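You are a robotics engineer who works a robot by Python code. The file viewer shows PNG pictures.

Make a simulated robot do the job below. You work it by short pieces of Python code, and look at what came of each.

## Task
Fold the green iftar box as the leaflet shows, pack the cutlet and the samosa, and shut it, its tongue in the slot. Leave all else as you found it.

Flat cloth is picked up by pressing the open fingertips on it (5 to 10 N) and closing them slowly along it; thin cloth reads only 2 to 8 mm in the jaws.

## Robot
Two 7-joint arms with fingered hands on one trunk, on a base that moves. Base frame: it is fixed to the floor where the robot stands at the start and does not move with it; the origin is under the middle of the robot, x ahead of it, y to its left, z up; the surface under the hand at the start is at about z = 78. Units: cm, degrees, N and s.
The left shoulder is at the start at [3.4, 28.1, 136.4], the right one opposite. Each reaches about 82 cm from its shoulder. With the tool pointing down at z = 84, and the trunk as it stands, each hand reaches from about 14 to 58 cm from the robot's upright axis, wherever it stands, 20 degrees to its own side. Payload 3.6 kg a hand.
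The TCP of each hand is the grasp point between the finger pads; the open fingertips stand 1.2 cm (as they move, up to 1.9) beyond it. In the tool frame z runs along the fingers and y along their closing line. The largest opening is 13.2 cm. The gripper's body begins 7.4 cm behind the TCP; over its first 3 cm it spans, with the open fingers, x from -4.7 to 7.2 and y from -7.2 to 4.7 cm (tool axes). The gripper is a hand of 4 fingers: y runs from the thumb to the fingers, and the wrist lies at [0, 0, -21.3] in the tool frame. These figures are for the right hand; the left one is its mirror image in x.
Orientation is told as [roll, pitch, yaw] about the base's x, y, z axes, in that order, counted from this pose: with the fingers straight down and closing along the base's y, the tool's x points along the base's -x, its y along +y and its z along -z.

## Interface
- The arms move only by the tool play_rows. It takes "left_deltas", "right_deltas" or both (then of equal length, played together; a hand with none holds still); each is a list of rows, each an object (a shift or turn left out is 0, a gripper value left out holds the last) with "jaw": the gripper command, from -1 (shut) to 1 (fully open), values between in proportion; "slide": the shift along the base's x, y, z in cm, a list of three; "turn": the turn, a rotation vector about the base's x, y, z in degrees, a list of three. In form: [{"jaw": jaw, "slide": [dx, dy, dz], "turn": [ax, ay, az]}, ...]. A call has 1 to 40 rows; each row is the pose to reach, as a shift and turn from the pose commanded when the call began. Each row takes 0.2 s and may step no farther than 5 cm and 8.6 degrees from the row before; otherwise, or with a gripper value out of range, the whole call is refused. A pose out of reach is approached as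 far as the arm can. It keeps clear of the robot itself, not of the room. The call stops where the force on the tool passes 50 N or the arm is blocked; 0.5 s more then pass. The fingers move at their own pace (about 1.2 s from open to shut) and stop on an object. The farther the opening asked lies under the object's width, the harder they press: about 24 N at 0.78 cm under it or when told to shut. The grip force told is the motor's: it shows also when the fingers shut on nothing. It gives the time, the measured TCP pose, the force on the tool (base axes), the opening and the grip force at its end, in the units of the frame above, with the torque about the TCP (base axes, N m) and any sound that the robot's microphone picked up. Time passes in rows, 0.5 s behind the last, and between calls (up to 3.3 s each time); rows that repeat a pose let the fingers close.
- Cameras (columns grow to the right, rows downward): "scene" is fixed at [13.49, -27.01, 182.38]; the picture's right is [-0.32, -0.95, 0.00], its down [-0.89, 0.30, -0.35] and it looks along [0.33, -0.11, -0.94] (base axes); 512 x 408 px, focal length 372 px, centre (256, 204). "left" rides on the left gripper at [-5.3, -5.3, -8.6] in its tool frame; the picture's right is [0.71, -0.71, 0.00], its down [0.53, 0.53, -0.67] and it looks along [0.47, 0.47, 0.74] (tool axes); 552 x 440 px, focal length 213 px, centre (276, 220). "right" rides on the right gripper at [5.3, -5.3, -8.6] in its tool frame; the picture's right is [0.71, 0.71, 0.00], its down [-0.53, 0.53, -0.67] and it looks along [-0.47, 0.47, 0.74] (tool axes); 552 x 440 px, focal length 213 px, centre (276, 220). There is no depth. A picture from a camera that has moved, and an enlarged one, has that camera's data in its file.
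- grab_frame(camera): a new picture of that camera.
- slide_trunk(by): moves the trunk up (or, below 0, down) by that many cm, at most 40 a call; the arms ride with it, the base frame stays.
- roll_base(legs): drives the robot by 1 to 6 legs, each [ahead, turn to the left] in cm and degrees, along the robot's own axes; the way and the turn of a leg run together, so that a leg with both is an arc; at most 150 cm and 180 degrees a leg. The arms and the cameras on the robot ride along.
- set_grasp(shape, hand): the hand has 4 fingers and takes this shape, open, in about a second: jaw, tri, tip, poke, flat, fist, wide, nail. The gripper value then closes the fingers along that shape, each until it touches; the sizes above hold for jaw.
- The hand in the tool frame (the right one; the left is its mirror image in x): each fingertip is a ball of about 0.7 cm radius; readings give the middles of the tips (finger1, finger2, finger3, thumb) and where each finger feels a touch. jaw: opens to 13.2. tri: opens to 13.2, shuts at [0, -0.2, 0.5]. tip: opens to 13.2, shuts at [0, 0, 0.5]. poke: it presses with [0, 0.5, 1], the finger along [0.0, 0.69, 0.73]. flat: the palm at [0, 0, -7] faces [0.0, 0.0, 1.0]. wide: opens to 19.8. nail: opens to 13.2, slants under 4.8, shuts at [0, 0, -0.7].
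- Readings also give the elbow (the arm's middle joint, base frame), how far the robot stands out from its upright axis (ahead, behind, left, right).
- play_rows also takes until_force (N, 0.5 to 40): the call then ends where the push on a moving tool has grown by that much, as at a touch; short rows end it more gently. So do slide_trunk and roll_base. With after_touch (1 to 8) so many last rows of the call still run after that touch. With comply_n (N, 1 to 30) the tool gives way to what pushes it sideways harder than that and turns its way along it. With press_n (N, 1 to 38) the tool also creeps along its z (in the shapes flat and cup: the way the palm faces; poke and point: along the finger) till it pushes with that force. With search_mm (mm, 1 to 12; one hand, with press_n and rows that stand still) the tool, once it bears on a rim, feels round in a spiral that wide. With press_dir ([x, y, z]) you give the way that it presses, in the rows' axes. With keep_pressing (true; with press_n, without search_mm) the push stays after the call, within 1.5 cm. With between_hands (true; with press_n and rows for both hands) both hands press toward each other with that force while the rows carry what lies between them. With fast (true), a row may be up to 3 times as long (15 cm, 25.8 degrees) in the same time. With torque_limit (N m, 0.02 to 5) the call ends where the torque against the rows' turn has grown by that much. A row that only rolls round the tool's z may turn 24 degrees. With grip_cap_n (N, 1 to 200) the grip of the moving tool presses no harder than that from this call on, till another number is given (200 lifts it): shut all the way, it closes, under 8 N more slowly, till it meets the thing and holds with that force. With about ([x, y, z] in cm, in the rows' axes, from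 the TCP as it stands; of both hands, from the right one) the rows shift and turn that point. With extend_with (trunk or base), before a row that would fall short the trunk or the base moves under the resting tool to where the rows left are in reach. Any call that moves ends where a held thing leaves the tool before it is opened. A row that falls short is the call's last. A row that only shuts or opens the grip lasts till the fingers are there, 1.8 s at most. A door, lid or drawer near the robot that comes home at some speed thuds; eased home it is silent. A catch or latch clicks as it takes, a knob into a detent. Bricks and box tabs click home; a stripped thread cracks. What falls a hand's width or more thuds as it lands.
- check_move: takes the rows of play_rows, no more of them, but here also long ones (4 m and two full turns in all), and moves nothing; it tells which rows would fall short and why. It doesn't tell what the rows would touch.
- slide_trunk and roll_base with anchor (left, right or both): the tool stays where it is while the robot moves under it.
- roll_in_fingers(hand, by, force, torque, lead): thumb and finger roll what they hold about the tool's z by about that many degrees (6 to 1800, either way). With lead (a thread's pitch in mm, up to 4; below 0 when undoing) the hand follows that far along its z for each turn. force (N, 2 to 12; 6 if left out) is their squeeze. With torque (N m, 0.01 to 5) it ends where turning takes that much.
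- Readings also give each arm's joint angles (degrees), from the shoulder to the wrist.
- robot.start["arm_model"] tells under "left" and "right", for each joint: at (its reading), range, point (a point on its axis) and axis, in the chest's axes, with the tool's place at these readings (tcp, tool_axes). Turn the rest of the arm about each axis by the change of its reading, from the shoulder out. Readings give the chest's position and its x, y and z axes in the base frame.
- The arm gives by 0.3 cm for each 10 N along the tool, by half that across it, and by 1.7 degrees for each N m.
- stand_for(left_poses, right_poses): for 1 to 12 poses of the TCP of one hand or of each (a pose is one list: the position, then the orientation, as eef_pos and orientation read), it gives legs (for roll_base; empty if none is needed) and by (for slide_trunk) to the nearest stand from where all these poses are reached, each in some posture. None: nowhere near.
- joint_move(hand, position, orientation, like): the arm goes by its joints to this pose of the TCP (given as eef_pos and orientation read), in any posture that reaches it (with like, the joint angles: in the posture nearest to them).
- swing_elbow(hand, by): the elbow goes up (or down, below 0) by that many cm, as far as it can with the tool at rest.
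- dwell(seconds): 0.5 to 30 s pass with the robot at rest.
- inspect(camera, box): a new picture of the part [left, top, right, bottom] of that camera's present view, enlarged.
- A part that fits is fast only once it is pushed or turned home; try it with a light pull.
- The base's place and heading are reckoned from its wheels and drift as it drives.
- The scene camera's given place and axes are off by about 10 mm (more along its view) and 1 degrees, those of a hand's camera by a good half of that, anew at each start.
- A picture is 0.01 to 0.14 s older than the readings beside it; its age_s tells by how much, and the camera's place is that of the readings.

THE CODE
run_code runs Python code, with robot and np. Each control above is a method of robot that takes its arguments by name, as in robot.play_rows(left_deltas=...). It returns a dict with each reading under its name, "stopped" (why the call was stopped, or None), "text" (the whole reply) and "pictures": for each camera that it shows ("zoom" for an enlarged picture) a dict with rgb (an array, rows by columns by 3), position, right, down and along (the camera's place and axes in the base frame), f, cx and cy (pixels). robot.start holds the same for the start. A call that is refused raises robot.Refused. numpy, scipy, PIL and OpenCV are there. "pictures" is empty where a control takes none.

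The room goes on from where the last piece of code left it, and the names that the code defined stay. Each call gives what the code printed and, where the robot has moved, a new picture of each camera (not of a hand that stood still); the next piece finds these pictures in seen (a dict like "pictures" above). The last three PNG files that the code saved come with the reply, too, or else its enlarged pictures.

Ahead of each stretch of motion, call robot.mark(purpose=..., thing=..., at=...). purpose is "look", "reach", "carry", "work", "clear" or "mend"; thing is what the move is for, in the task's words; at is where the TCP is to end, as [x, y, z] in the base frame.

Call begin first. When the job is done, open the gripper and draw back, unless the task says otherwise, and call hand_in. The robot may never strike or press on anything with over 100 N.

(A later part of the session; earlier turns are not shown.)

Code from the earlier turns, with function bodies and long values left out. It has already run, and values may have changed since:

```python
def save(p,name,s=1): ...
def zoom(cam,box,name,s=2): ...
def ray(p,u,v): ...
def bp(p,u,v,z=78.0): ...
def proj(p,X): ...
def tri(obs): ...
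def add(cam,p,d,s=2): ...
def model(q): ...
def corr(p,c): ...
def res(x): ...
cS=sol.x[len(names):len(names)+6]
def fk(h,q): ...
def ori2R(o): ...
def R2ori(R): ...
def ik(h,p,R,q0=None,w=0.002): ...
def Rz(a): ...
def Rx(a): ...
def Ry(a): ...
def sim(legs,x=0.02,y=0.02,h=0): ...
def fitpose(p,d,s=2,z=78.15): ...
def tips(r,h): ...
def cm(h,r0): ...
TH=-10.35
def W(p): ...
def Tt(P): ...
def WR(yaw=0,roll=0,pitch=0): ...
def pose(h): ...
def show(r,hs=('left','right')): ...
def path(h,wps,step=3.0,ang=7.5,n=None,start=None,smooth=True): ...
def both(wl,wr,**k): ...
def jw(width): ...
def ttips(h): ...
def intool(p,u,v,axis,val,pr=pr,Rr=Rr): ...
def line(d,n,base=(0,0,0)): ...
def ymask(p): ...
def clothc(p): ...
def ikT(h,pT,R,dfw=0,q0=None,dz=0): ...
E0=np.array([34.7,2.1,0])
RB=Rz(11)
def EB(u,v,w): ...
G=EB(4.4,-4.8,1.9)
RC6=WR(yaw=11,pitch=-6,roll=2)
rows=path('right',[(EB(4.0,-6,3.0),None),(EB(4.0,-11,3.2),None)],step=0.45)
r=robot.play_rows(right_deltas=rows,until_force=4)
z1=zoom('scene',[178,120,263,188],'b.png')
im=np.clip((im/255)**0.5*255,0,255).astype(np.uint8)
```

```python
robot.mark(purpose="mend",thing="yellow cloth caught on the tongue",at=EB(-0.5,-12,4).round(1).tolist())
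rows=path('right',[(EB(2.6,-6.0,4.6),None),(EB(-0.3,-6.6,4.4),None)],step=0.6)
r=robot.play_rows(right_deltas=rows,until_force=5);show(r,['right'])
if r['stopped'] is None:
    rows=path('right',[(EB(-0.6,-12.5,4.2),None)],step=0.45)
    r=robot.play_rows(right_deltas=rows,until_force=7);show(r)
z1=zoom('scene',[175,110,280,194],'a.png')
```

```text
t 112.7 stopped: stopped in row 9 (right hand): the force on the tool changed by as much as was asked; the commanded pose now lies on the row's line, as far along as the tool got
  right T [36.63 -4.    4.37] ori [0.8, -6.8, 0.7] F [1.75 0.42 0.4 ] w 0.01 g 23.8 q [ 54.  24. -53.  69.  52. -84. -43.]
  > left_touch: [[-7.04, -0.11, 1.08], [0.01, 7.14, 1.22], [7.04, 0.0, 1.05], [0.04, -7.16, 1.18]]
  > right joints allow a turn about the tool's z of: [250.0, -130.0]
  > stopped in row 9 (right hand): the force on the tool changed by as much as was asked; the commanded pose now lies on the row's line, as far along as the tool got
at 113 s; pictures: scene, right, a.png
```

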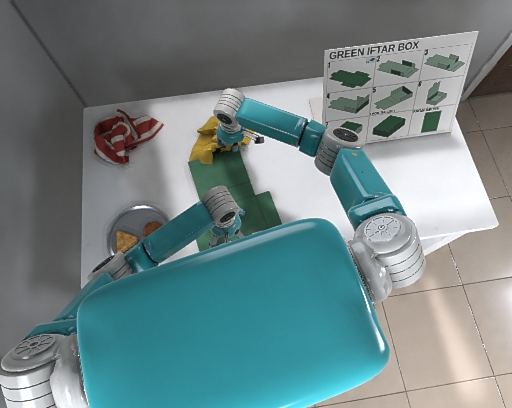

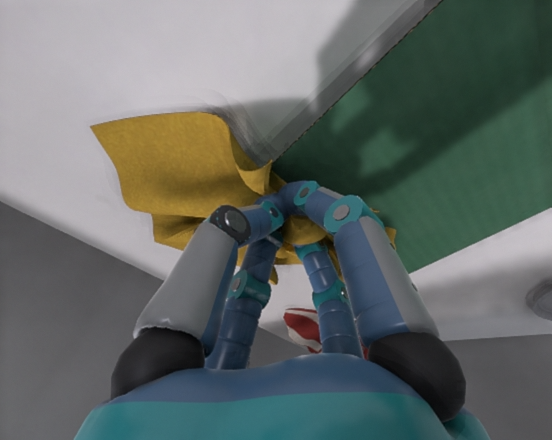

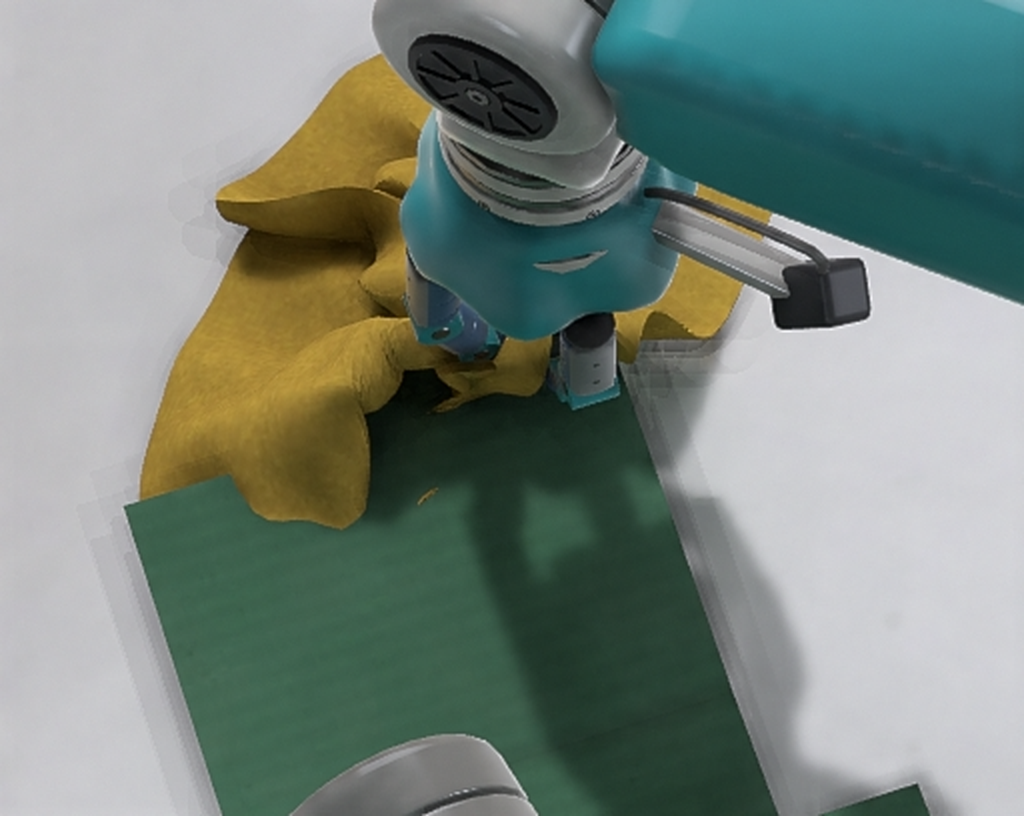

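```python
rows=path('right',[(EB(1.0,-12.5,4.0),None)],step=0.4)
r=robot.play_rows(right_deltas=rows,until_force=7);show(r)
z1=zoom('scene',[175,110,280,194],'a.png')
```

```text
t 116.7 stopped: stopped in row 16 (right hand): the force on the tool changed by as much as was asked; the commanded pose now lies on the row's line, as far along as the tool got
  left T [9.91 0.42 1.28] ori [0.2, 0.4, -146.6] F [ 0.99 -2.66 26.9 ] w 11.84 g 0.0 q [  37.   -2.  -62.   90.   31. -104.   21.]
  right T [37.58 -9.27  3.93] ori [1.2, -6.2, 0.9] F [-1.65  3.46 -0.2 ] w 0.01 g 24.5 q [ 51.  30. -51.  72.  54. -83. -48.]
  > left_touch: [[-7.14, -0.03, 1.12], [-0.21, 6.91, 1.28], [6.94, 0.0, 1.23], [-0.14, -6.97, 1.14]]
  > right joints allow a turn about the tool's z of: [260.0, -130.0]
  > stopped in row 16 (right hand): the force on the tool changed by as much as was asked; the commanded pose now lies on the row's line, as far along as the tool got
at 117 s; pictures: scene, right, left, a.png
```

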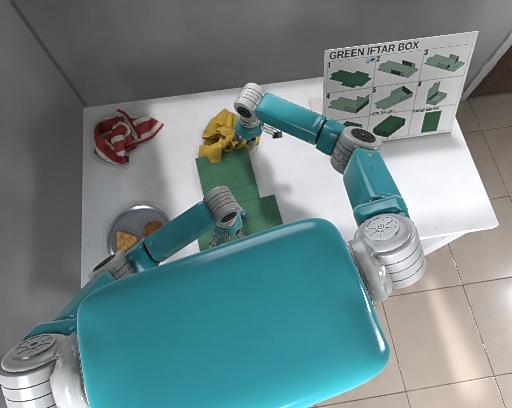

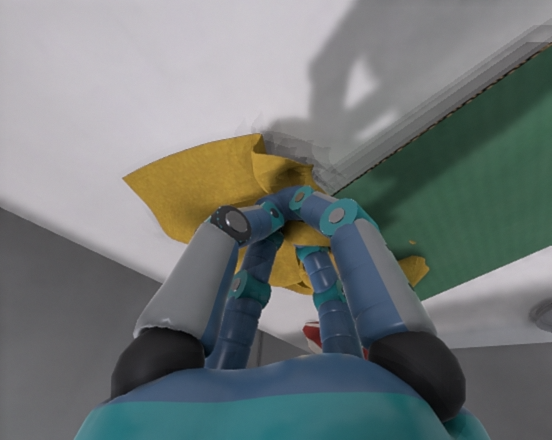

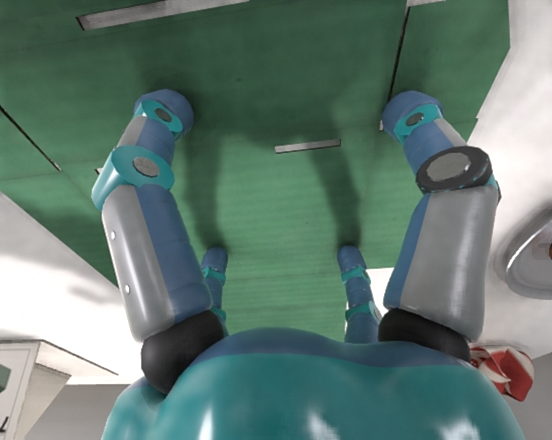

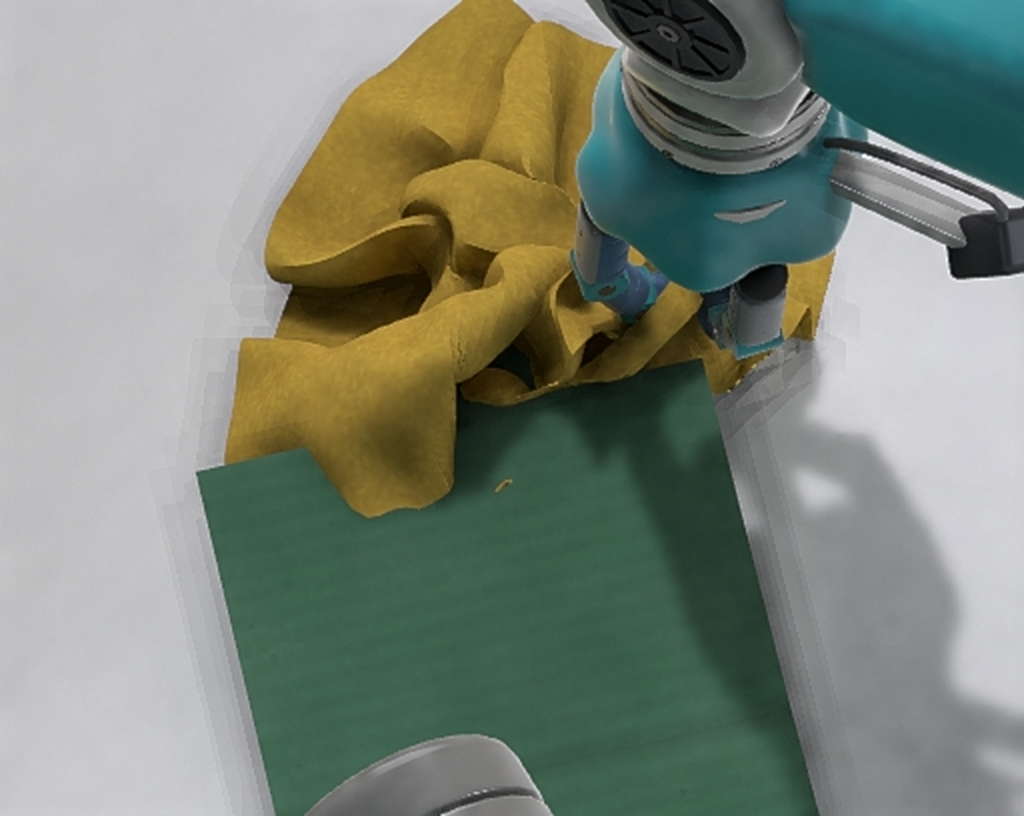

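```python
robot.mark(purpose="mend",thing="yellow cloth caught on the tongue",at=W([36.5,-13.5,4.5]).round(1).tolist())
r=robot.play_rows(left_deltas=[{'slide':[0,0,0]}]*3,press_n=38,press_dir=[0,0,-1],keep_pressing=True)
rows=path('right',[(W([35.6,-10.3,4.6]),None),(W([38.6,-10.7,3.6]),None),(W([35.2,-12.2,4.8]),None),(W([38.0,-12.4,3.6]),None),(W([36.0,-13.4,4.4]),None)],step=0.5)
r=robot.play_rows(right_deltas=rows,until_force=12);show(r)
z1=zoom('scene',[185,110,280,186],'a.png')
```

```text
t 125.2 stopped: None
  left T [10.05  0.27  1.26] ori [0.1, 0.3, -147.1] F [ 1.04 -4.59 36.2 ] w 11.96 g 0.7 q [  37.   -2.  -63.   89.   31. -103.   20.]
  right T [ 36.16 -13.18   4.46] ori [1.0, -6.4, 1.0] F [-0.4   6.64 -0.7 ] w 0.01 g 23.7 q [ 47.  37. -49.  81.  54. -84. -47.]
  > left_touch: [[-7.37, -0.01, 0.96], [-0.12, 7.23, 1.11], [7.15, -0.04, 1.23], [-0.08, -7.29, 1.01]]
  > right joints allow a turn about the tool's z of: [260.0, -130.0]
at 125 s; pictures: scene, right, a.png
```

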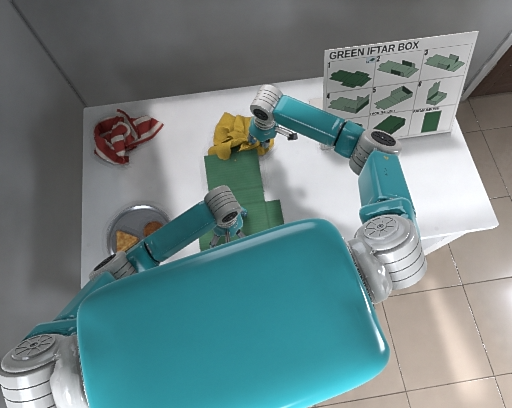

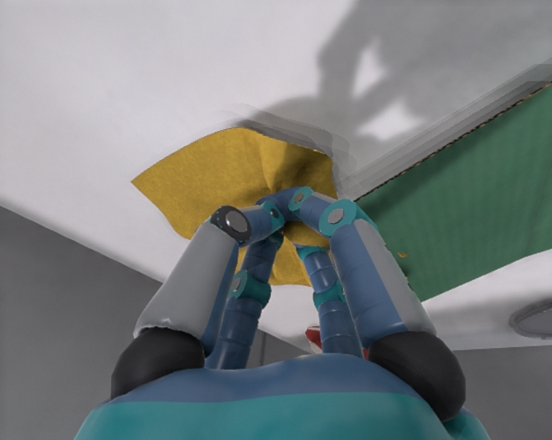

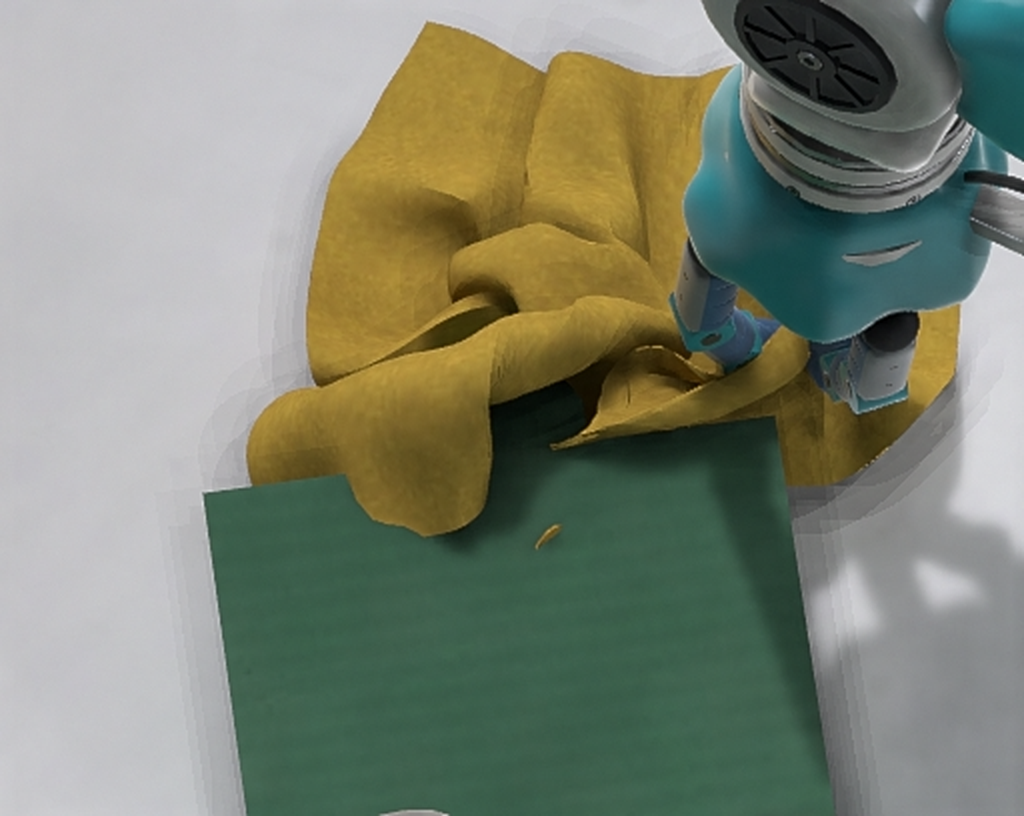

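```python
z1=zoom('scene',[192,120,277,188],'b.png')
im=z1['rgb'].astype(float);im=np.clip((im/255)**0.5*255,0,255).astype(np.uint8)
save(im[110:270,170:380],'c.png',5)
zc=zoom('right',[335,190,445,310],'a.png')
```

```text
at 125 s; pictures: b.png, c.png, a.png
```

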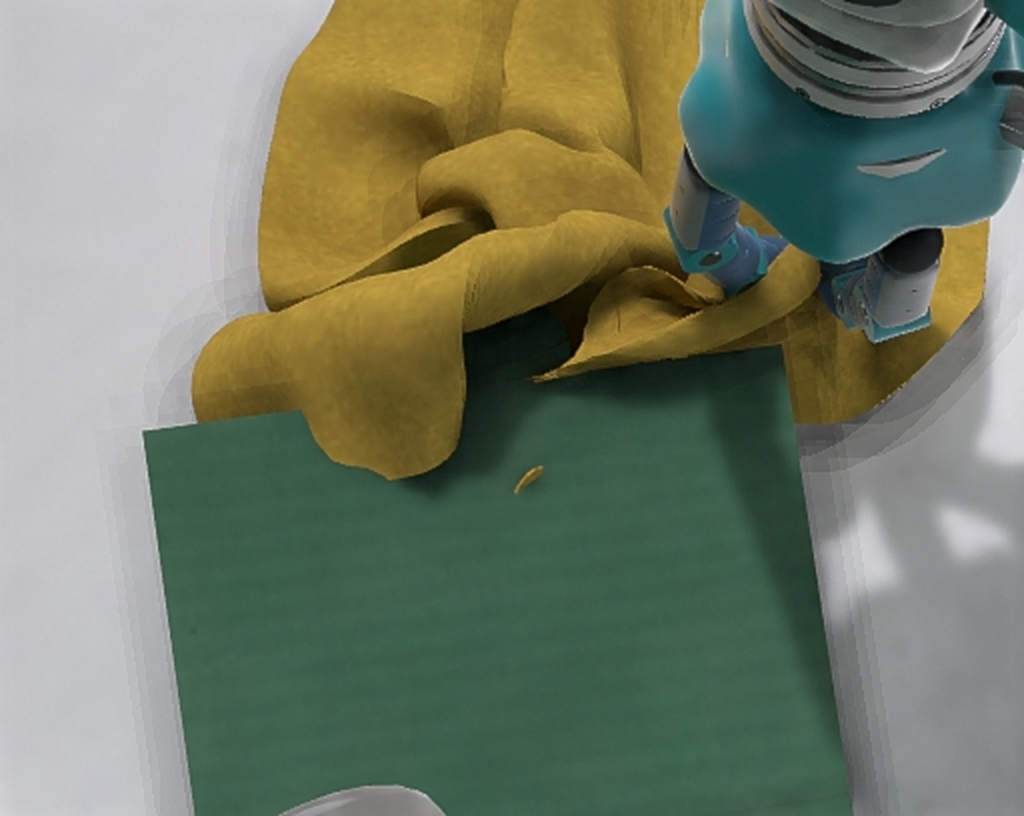

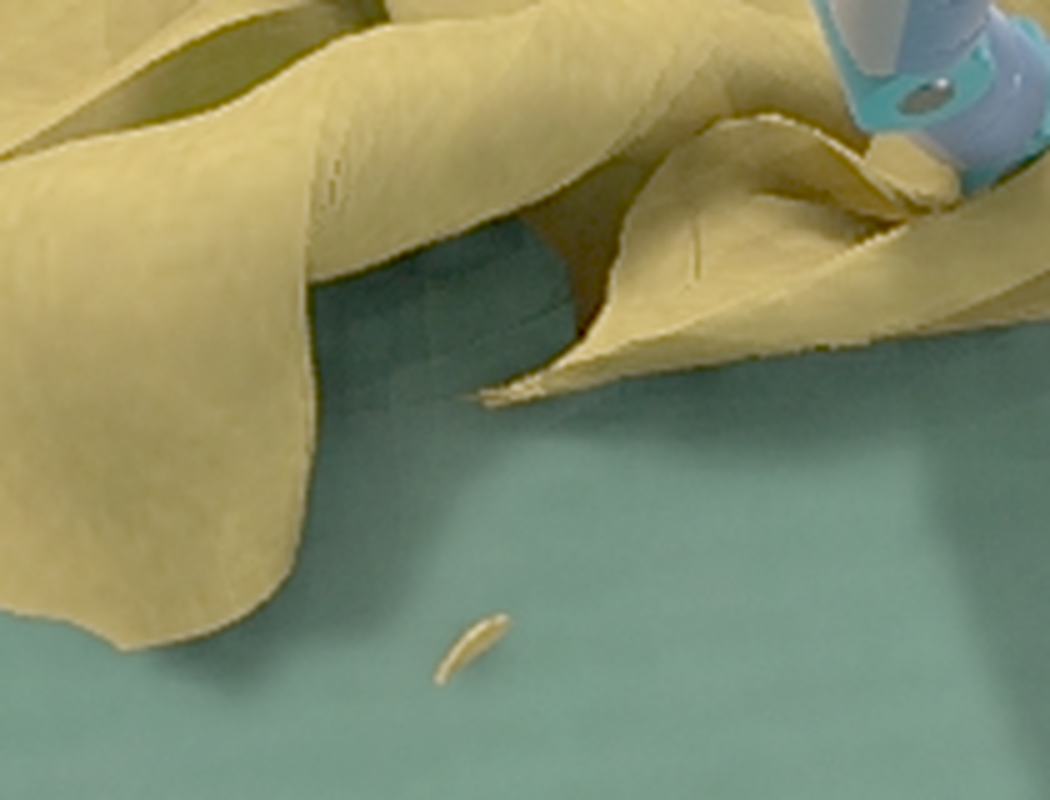

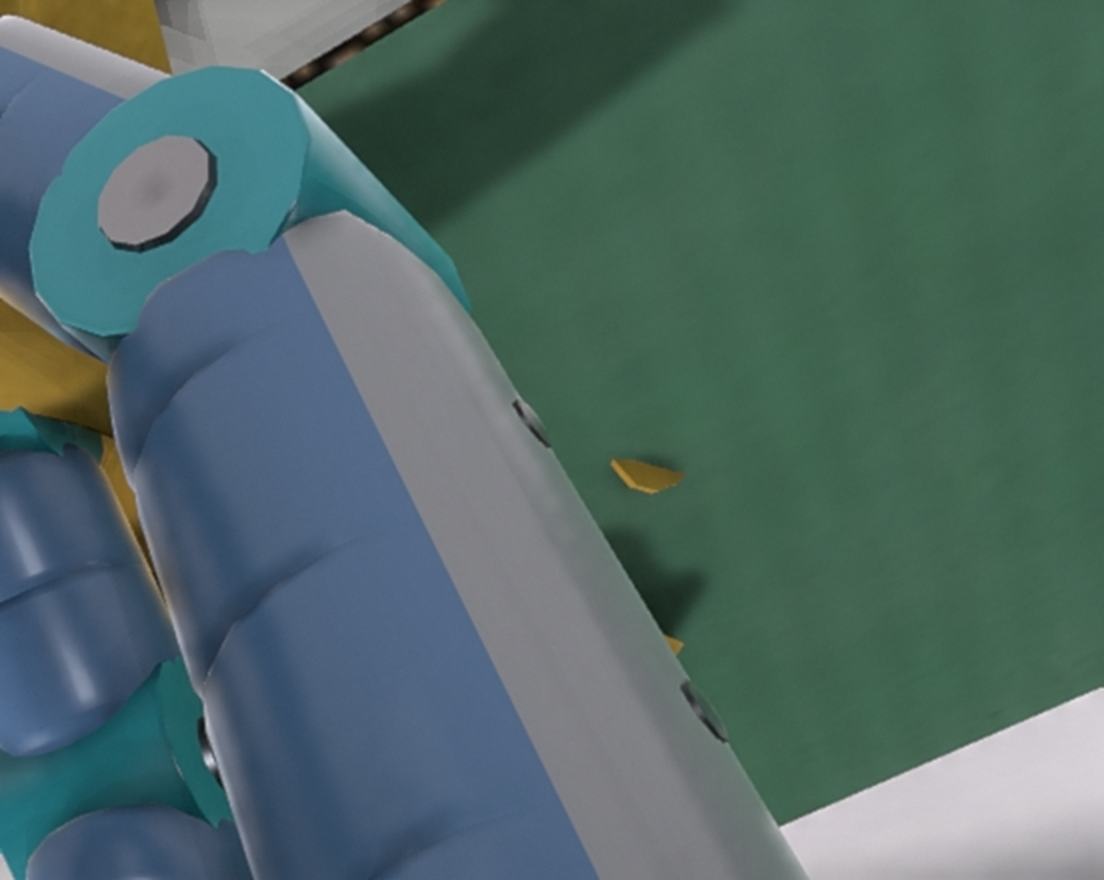

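```python
Rp=seen['right'];zs=corr(z1,cS)
X1,e=tri([(zc,779/2,826/2),(zs,143/2,431/2)]);print('lidL?',Tt(X1),e)
for w in (2.5,3,3.5,4):
    print(w,Tt(bp(zs,143/2,431/2,78+w)),Tt(bp(zs,782/2,345/2,78+w)),Tt(bp(zs,535/2,380/2,78+w)),Tt(bp(zs,556/2,313/2,78+w)))
X,e=tri([(zc,612/2,460/2),(zs,543/2,467/2)]);print('spike',Tt(X),e)
X,e=tri([(Rp,422,301),(zs,143/2,431/2)]);print('lidL',Tt(X),e)
g=robot.grab_frame(camera='left');Lp=g['pictures']['left'];save(Lp,'a.png',2)
```

```text
lidL? [32.4   4.8   4.08] [np.float64(1.3287121761072154), np.float64(1.328712176107226)]
2.5 [34.8  5.2  2.5] [ 34.74 -11.43   2.5 ] [34.71 -4.97  2.5 ] [36.58 -5.77  2.5 ]
3 [34.51  5.17  3.  ] [ 34.45 -11.39   3.  ] [34.43 -4.95  3.  ] [36.29 -5.76  3.  ]
3.5 [34.23  5.13  3.5 ] [ 34.17 -11.35   3.5 ] [34.14 -4.94  3.5 ] [36.   -5.74  3.5 ]
4 [33.95  5.09  4.  ] [ 33.89 -11.3    4.  ] [33.86 -4.93  4.  ] [35.71 -5.72  4.  ]
spike [31.5  -4.85  3.41] [np.float64(0.16029900011477227), np.float64(0.160299000114782)]
lidL [32.34  4.78  4.01] [np.float64(1.4198401094565212), np.float64(1.419840109456508)]
at 125 s; pictures: a.png
```

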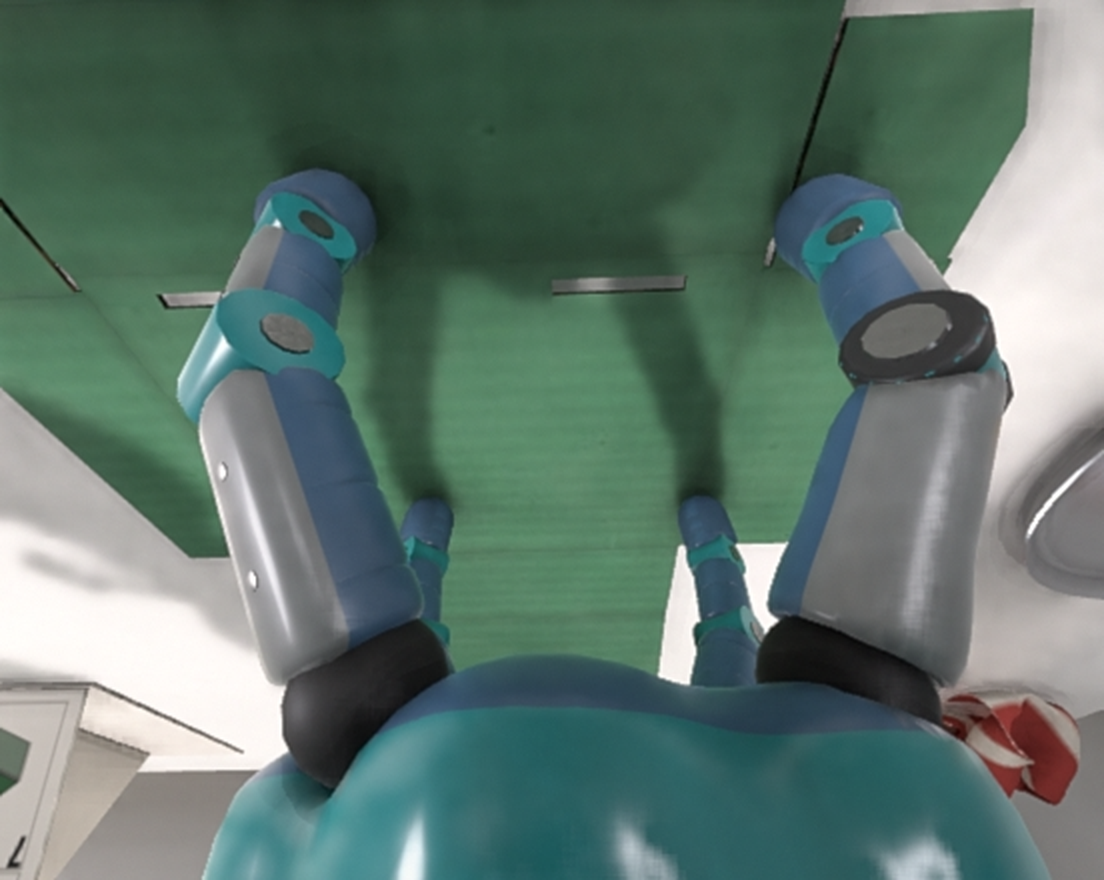

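```python
robot.mark(purpose="mend",thing="yellow cloth caught on the tongue",at=W([24.5,0.9,2.1]).round(1).tolist())
r=robot.play_rows(right_deltas=line([0,1.3,-0.5],3));show(r,['right'])
r=robot.play_rows(left_deltas=[{'slide':[0,0,0]}]*5,press_n=2,press_dir=[0,0,-1]);show(r,['left'])
RS_L=WR(yaw=-135,pitch=-13)
rows=path('left',[(W([10.5,0.4,4.0]),WR(yaw=-135,pitch=-3),jw(8)),(W([22.5,0.9,5.6]),RS_L,jw(8)),(W([24.5,0.9,4.4]),RS_L,jw(8)),(W([24.5,0.9,2.7]),RS_L,jw(8))],step=1.6)
c=robot.check_move(left_deltas=rows);print(c['text'].split('\n')[0])
if 'every row' in c['text']:
    r=robot.play_rows(left_deltas=rows);show(r)
    r=robot.play_rows(left_deltas=[{'slide':[0,0,0]}]*7,press_n=34,press_dir=[0,0,-1],keep_pressing=True);show(r);print(ttips('left'))
z1=zoom('scene',[185,110,290,194],'a.png')
```

```text
t 126.2 stopped: None
  right T [ 36.21 -12.19   3.97] ori [0.7, -6.4, 0.9] F [ 0.5   1.72 -1.2 ] w 0.01 g 24.3 q [ 48.  35. -50.  79.  54. -84. -47.]
  > left_touch: [[-7.32, -0.11, 0.98], [-0.13, 7.18, 1.09], [7.06, -0.08, 1.15], [-0.08, -7.34, 1.07]]
  > right joints allow a turn about the tool's z of: [260.0, -130.0]
t 127.7 stopped: None
  left T [9.8  0.73 1.38] ori [0.2, -0.1, -145.2] F [-0.35 -0.88  3.3 ] w 11.8 g 0.9 q [  36.   -1.  -62.   91.   31. -104.   22.]
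  > left_mean force: [0.83, -1.71, 9.03]
  > left_touch: [[-6.78, -0.01, 1.21], [0.1, 6.83, 1.18], [6.91, -0.16, 1.24], [0.07, -6.67, 1.19]]
  > right_mean force: [-0.22, 1.0, -0.11]
  > left joints allow a turn about the tool's z of: [220.0, -20.0]
every row is in reach
t 128.9 stopped: stopped in row 3 (left hand): the held thing left the tool; the commanded pose is now the measured one
  left T [10.31  0.61  2.94] ori [1.1, 1.2, -145.3] F [-0.72 -0.54 -0.3 ] w 6.88 g 23.7 q [  37.   -2.  -61.   93.   31. -106.   23.]
  right T [ 36.33 -12.17   3.88] ori [0.7, -6.4, 0.9] F [ 0.11 -0.59 -0.4 ] w 0.01 g 23.9 q [ 48.  35. -50.  79.  54. -84. -47.]
  > left joints allow a turn about the tool's z of: [220.0, -20.0]
  > stopped in row 3 (left hand): the held thing left the tool; the commanded pose is now the measured one
t 131.2 stopped: None
  left T [10.34  0.51  1.55] ori [0.9, 0.5, -145.8] F [-1.2   6.59 34.9 ] w 7.95 g 0.0 q [  37.   -2.  -62.   90.   31. -103.   21.]
  right T [ 36.26 -12.23   3.94] ori [0.7, -6.4, 0.9] F [0.  0.  1.1] w 0.01 g 23.8 q [ 48.  35. -50.  79.  54. -84. -47.]
  > left_mean force: [0.54, 3.28, 18.54]
  > left_touch: [[-4.61, -0.24, 1.16], [-0.14, 4.81, 1.26], [4.78, -0.21, 1.28], [-0.11, -5.13, 1.23]]
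  > right_mean force: [0.26, 0.15, -0.22]
  > left joints allow a turn about the tool's z of: [220.0, -20.0]
[[ 7.08 -2.56  0.98]
 [13.68 -2.8   1.08]
 [13.68  3.83  1.18]
 [ 7.02  3.91  1.01]]
at 131 s; pictures: scene, right, left, a.png
```

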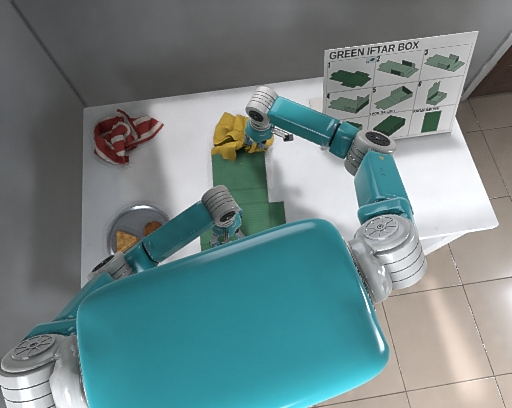

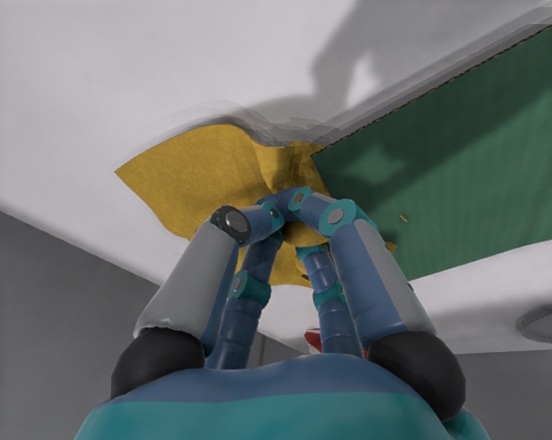

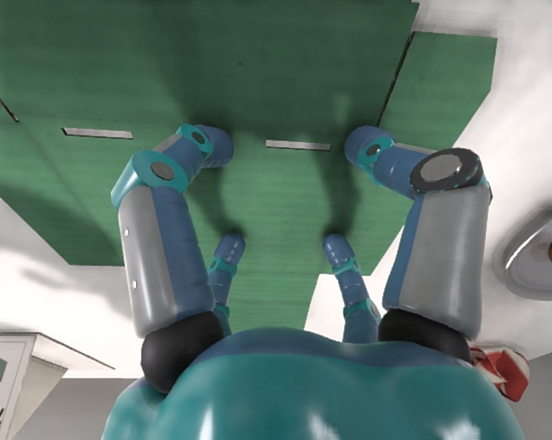

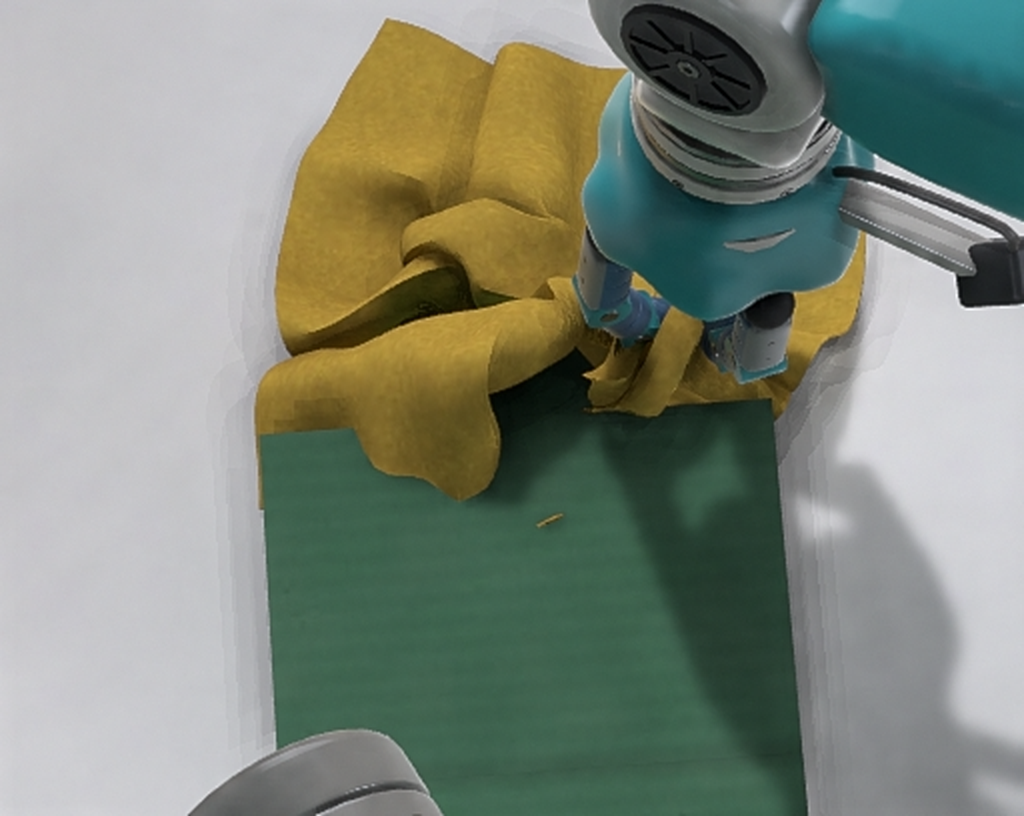

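```python
zs=corr(z1,cS);Rp=seen['right']
X2,e=tri([(Rp,312,155),(zs,772/2,398/2)]);print('lidR',Tt(X2),e)
print('lidL',Tt(bp(zs,260/2,436/2,X2[2])))
x,e=fitpose(seen['left'],{'slotL_bi':(267,147),'slotL_bo':(329,151),'slotR_bo':(66,134),'slotR_bi':(132,138),'earL_b':(497,38),'sideL_back':(370,275),'backL':(320,274),'sideR_back':(68,264)},s=1);print(Tt([x[0],x[1],78]),x[2]-TH,x[3],e)
r=robot.play_rows(left_deltas=[{'slide':[0,0,0]}]*5,press_n=2,press_dir=[0,0,-1]);show(r,['left'])
def mv1(h,wps,check=True,kw={},**k):
    rows=path(h,wps,**k)
    if check:
        c=robot.check_move(**{h+'_deltas':rows})
        if 'every row' not in c['text']: print(c['text']);raise RuntimeError('out of reach')
    r=robot.play_rows(**{h+'_deltas':rows},**kw);show(r,[h]);return r
r=mv1('left',[(W([10.5,0.4,4.0]),WR(yaw=-135,pitch=-3)),(W([22.5,0.0,5.6]),RS_L),(W([24.7,-0.2,4.4]),RS_L),(W([24.7,-0.2,2.7]),RS_L)],step=1.6)
print(ttips('left'))
```

```text
lidR [ 33.31 -13.6    2.66] [np.float64(0.2068655644210744), np.float64(0.20686556442105727)]
lidL [34.69  2.77  2.66]
[ 6.28 -2.93  0.  ] -3.944186063617048 0.9583226618341693 0.24551579560839087
t 132.8 stopped: None
  left T [10.27  0.56  1.64] ori [1.0, 1.1, -145.1] F [-1.01  0.53  0.  ] w 8.1 g 0.0 q [  36.   -2.  -62.   91.   30. -104.   22.]
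  > left_mean force: [0.62, 1.54, 7.82]
  > right_mean force: [-0.01, 0.22, -0.21]
  > left joints allow a turn about the tool's z of: [220.0, -20.0]
t 135.7 stopped: None
  left T [24.75 -0.22  2.62] ori [9.3, 9.4, -144.6] F [-0.5 -0.6  1.1] w 7.94 g 0.0 q [ 51.  -7. -56.  66.  27. -87.  12.]
  > left joints allow a turn about the tool's z of: [210.0, -10.0]
[[21.66 -3.51  1.35]
 [28.14 -3.5   2.85]
 [28.11  3.1   2.79]
 [21.76  3.    1.36]]
at 136 s; pictures: scene, left
```

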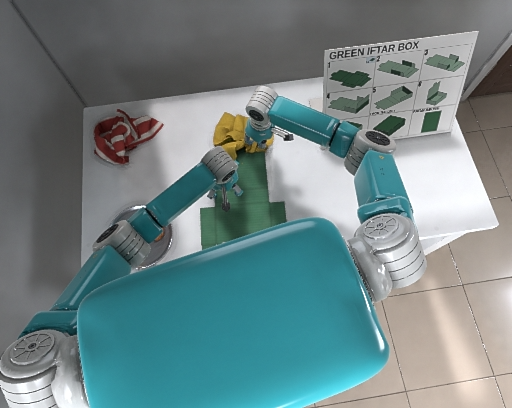

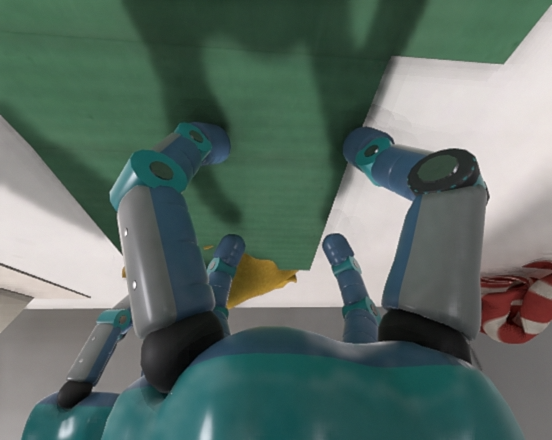

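```python
r=mv1('left',[(W([24.2,-1.8,2.35]),RS_L)],step=0.6)
r=robot.play_rows(left_deltas=[{'slide':[0,0,0]}]*7,press_n=36,press_dir=[0,0,-1],keep_pressing=True);show(r);print(ttips('left'))
robot.mark(purpose="mend",thing="yellow cloth caught on the tongue",at=W([35,-18,3.6]).round(1).tolist())
r=mv1('right',[(W([35.2,-14,3.7]),None),(W([34.8,-17.5,3.6]),None)],step=0.4,kw=dict(until_force=12));show(r,['left'])
z1=zoom('scene',[195,110,300,194],'a.png')
```

```text
t 136.9 stopped: None
  left T [24.03 -1.75  2.36] ori [9.3, 9.3, -144.6] F [ 0.29 -0.46  0.3 ] w 7.94 g 0.0 q [ 52.  -8. -58.  64.  28. -86.  14.]
  > left joints allow a turn about the tool's z of: [210.0, 0.0]
t 138.9 stopped: None
  left T [24.13 -1.94  2.11] ori [8.4, 8.1, -145.7] F [ 2.22  3.96 36.7 ] w 8.02 g 0.2 q [ 54.  -9. -59.  61.  31. -85.  13.]
  right T [ 36.24 -12.13   3.96] ori [0.7, -6.5, 0.9] F [ 0.38  0.17 -0.3 ] w 0.01 g 24.4 q [ 48.  35. -50.  79.  54. -84. -47.]
  > left_mean force: [1.09, 2.88, 27.77]
  > left_touch: [[-4.63, -0.37, 1.35], -, -, [-0.4, -5.04, 1.17]]
  > right_mean force: [-0.18, 0.11, 0.15]
  > left joints allow a turn about the tool's z of: [200.0, 0.0]
[[21.04 -4.98  0.95]
 [27.46 -5.28  2.27]
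 [27.55  1.32  2.17]
 [21.09  1.38  0.8 ]]
t 142.4 stopped: None
  right T [ 34.77 -17.11   3.63] ori [0.9, -6.5, 0.9] F [-0.19  6.06 -0.5 ] w 0.01 g 23.7 q [ 42.  42. -48.  87.  55. -83. -48.]
  > left_touch: [[-5.11, -0.39, 1.18], -, -, [-0.44, -4.72, 1.13]]
  > right joints allow a turn about the tool's z of: [270.0, -130.0]
t 142.4 stopped: None
  left T [23.92 -2.08  2.21] ori [9.0, 7.5, -145.4] F [-0.83  0.66 32.8 ] w 7.78 g 0.1 q [ 53.  -8. -59.  62.  32. -84.  13.]
  > left_touch: [[-5.11, -0.39, 1.18], -, -, [-0.44, -4.72, 1.13]]
  > right joints allow a turn about the tool's z of: [270.0, -130.0]
at 143 s; pictures: scene, right, left, a.png
```

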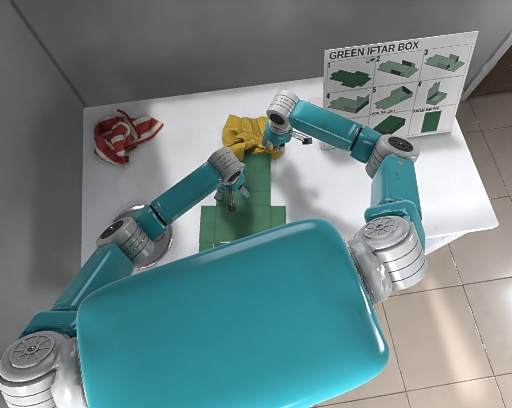

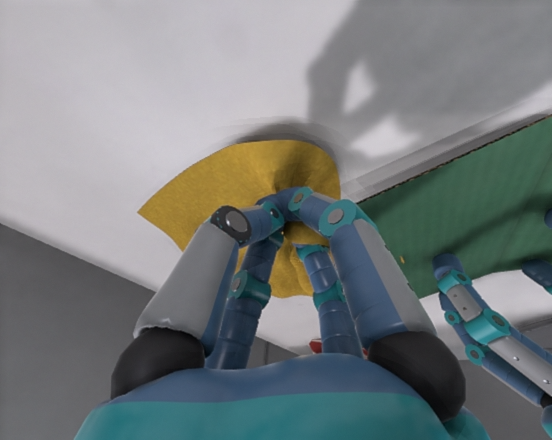

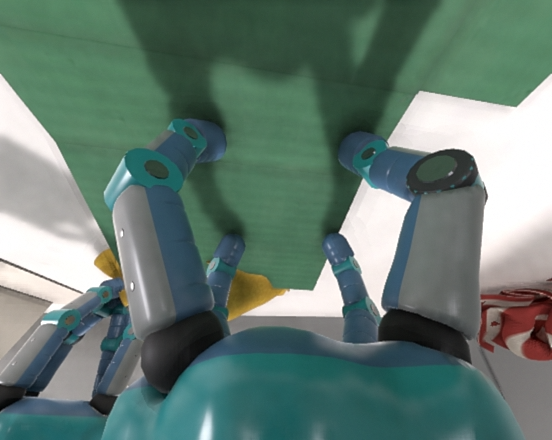

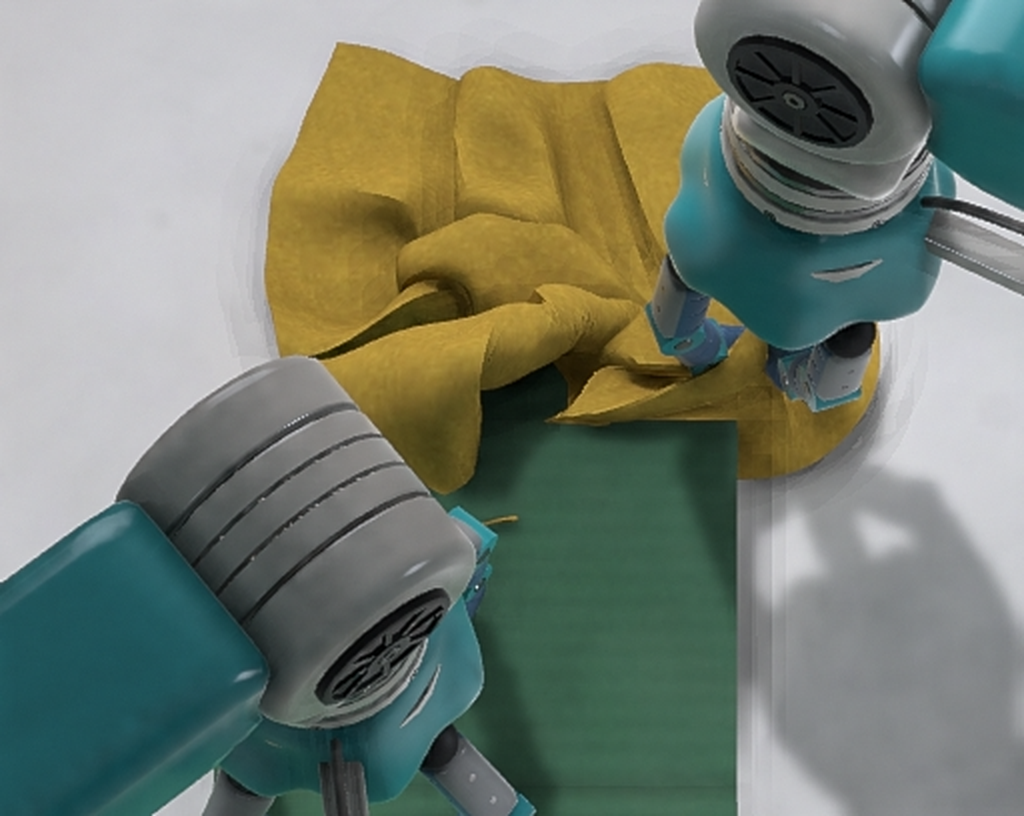

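```python
robot.mark(purpose="mend",thing="yellow cloth caught on the tongue",at=W([37,-14,10]).round(1).tolist())
r=mv1('right',[(W([36.5,-15,3.2]),None,-1),(W([37.0,-14.5,3.2]),None,jw(5)),(W([37.0,-14.5,3.4]),None,jw(5))],n=5)
r=mv1('right',[(W([37.5,-15,7]),WR(yaw=5,roll=10,pitch=-4),jw(5)),(W([37,-14,10]),Rz(-8)@WR(roll=30),jw(5))],step=1.5,ang=5)
r=robot.set_grasp(shape="poke",hand="right");show(r)
z1=zoom('scene',[195,110,290,186],'a.png')
```

```text
t 144.8 stopped: None
  right T [ 37.16 -14.89   3.24] ori [0.8, -6.5, 0.8] F [ 0.72 -0.58  0.6 ] w 5.04 g 0.2 q [ 47.  37. -49.  78.  55. -82. -50.]
  > left_touch: [[-5.01, -0.41, 1.25], -, -, [-0.39, -4.73, 1.21]]
  > right joints allow a turn about the tool's z of: [270.0, -130.0]
t 146.9 stopped: None
  right T [ 36.88 -14.04   9.94] ori [30.0, -0.1, -18.2] F [-0.38  0.95  0.5 ] w 5.05 g 0.0 q [ 37.  42. -30.  84.  74. -76. -44.]
  > left_touch: [[-4.92, -0.42, 1.32], -, -, [-0.44, -5.06, 1.27]]
  > right joints allow a turn about the tool's z of: [260.0, -130.0]
t 148.5 stopped: None
  left T [24.   -2.18  2.21] ori [8.7, 7.6, -145.8] F [-0.58 -1.83 36.8 ] w 8.12 g 0.1 q [ 53.  -9. -59.  61.  32. -84.  13.]
  right T [ 36.9  -14.03   9.95] ori [30.0, -0.2, -18.1] F [-0.09 -0.63  0.3 ] w 0.0 g 0.0 q [ 37.  42. -30.  84.  74. -76. -44.]
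  > left_touch: [[-4.91, -0.42, 1.29], -, -, [-0.47, -5.11, 1.15]]
at 149 s; pictures: scene, right, left, a.png
```

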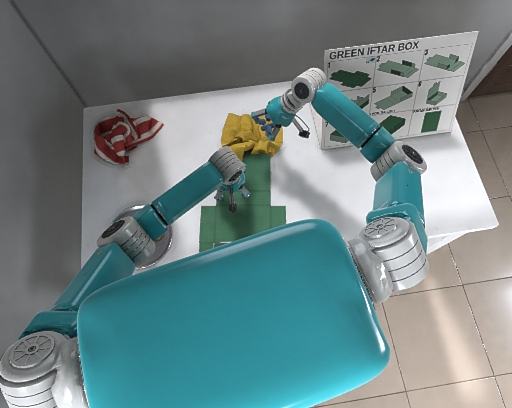

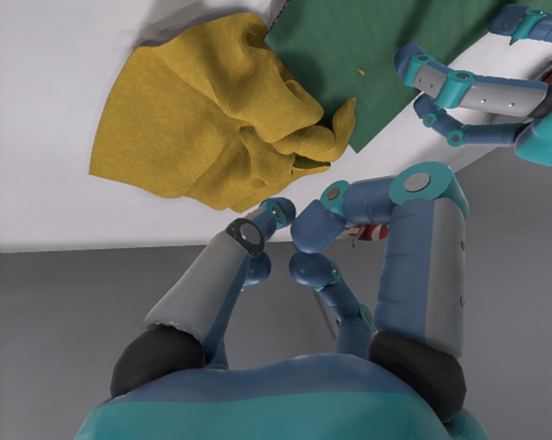

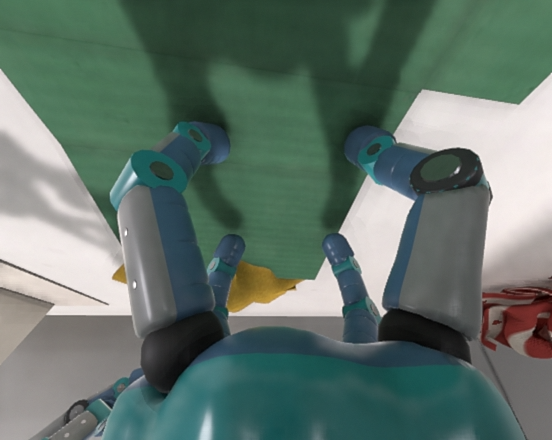

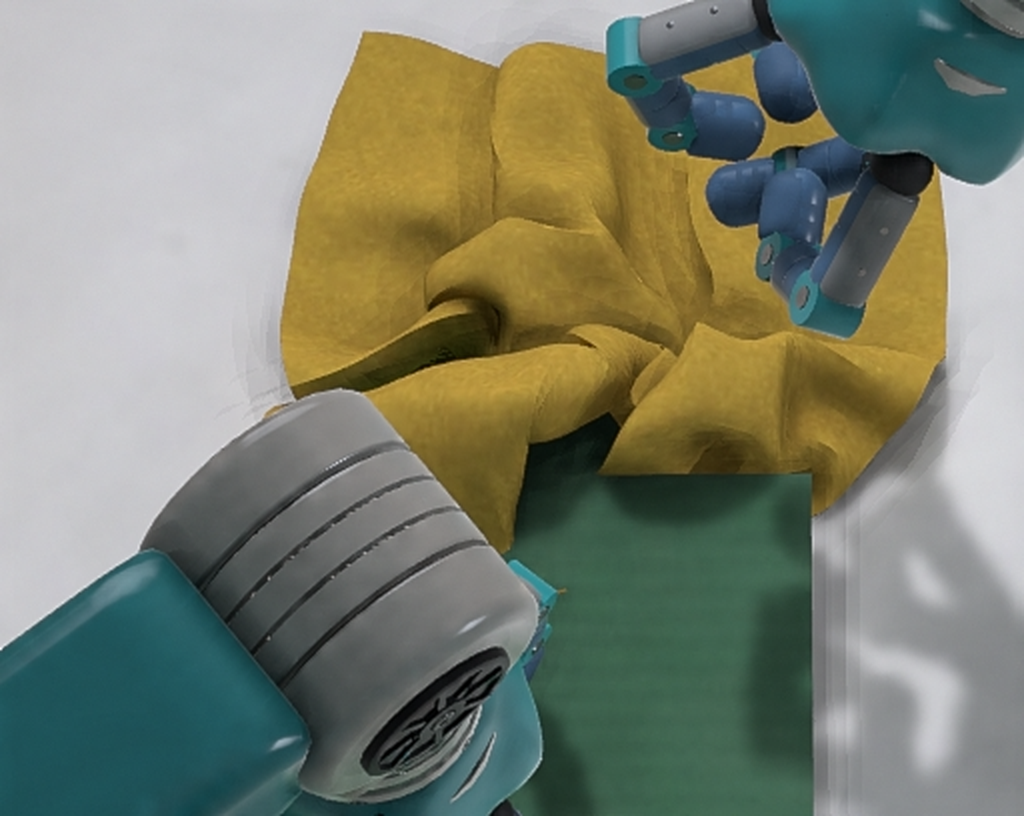

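```python
zs=corr(z1,cS);Rp=seen['right']
zc=zoom('right',[250,20,400,180],'a.png')
X2,e=tri([(Rp,265,39),(zs,811/2,474/2)]);print('lidR',Tt(X2),e)
X1,e=tri([(Rp,356,152),(seen['left'],315,279)]);print('lidL',Tt(X1),e)
X,e=tri([(Rp,359,69),(zs,565/2,592/2)]);print('spike',Tt(X),e)
print(Tt(bp(zs,600/2,472/2,X2[2])),Tt(bp(zs,610/2,412/2,X2[2])))
r=robot.play_rows(left_deltas=[{'slide':[0,0,0]}]*4,press_n=12,press_dir=[0,0,-1],keep_pressing=True);show(r,['left']);print(ttips('left'))
```

```text
lidR [ 32.19 -15.25   2.45] [np.float64(0.05789211802040919), np.float64(0.05789211802041013)]
lidL [34.7   1.36  1.52] [np.float64(0.0183963788579237), np.float64(0.018396378857927845)]
spike [29.86 -7.74  1.73] [np.float64(0.08288914891502618), np.float64(0.08288914891501299)]
[33.25 -9.23  2.45] [35.16 -9.8   2.45]
t 149.8 stopped: None
  left T [23.92 -2.11  2.19] ori [9.1, 8.8, -144.7] F [-0.25 -3.09 12.5 ] w 8.02 g 0.0 q [ 53.  -8. -60.  63.  30. -85.  15.]
  > left_mean force: [-1.61, -3.8, 16.13]
  > left_touch: [[-4.76, -0.42, 1.31], -, -, [-0.47, -5.0, 1.22]]
  > right_mean force: [0.12, 0.26, 0.03]
  > left joints allow a turn about the tool's z of: [200.0, 0.0]
[[20.84 -5.38  0.99]
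 [27.3  -5.4   2.4 ]
 [27.28  1.21  2.31]
 [20.9   1.15  0.91]]
at 150 s; pictures: scene, a.png
```

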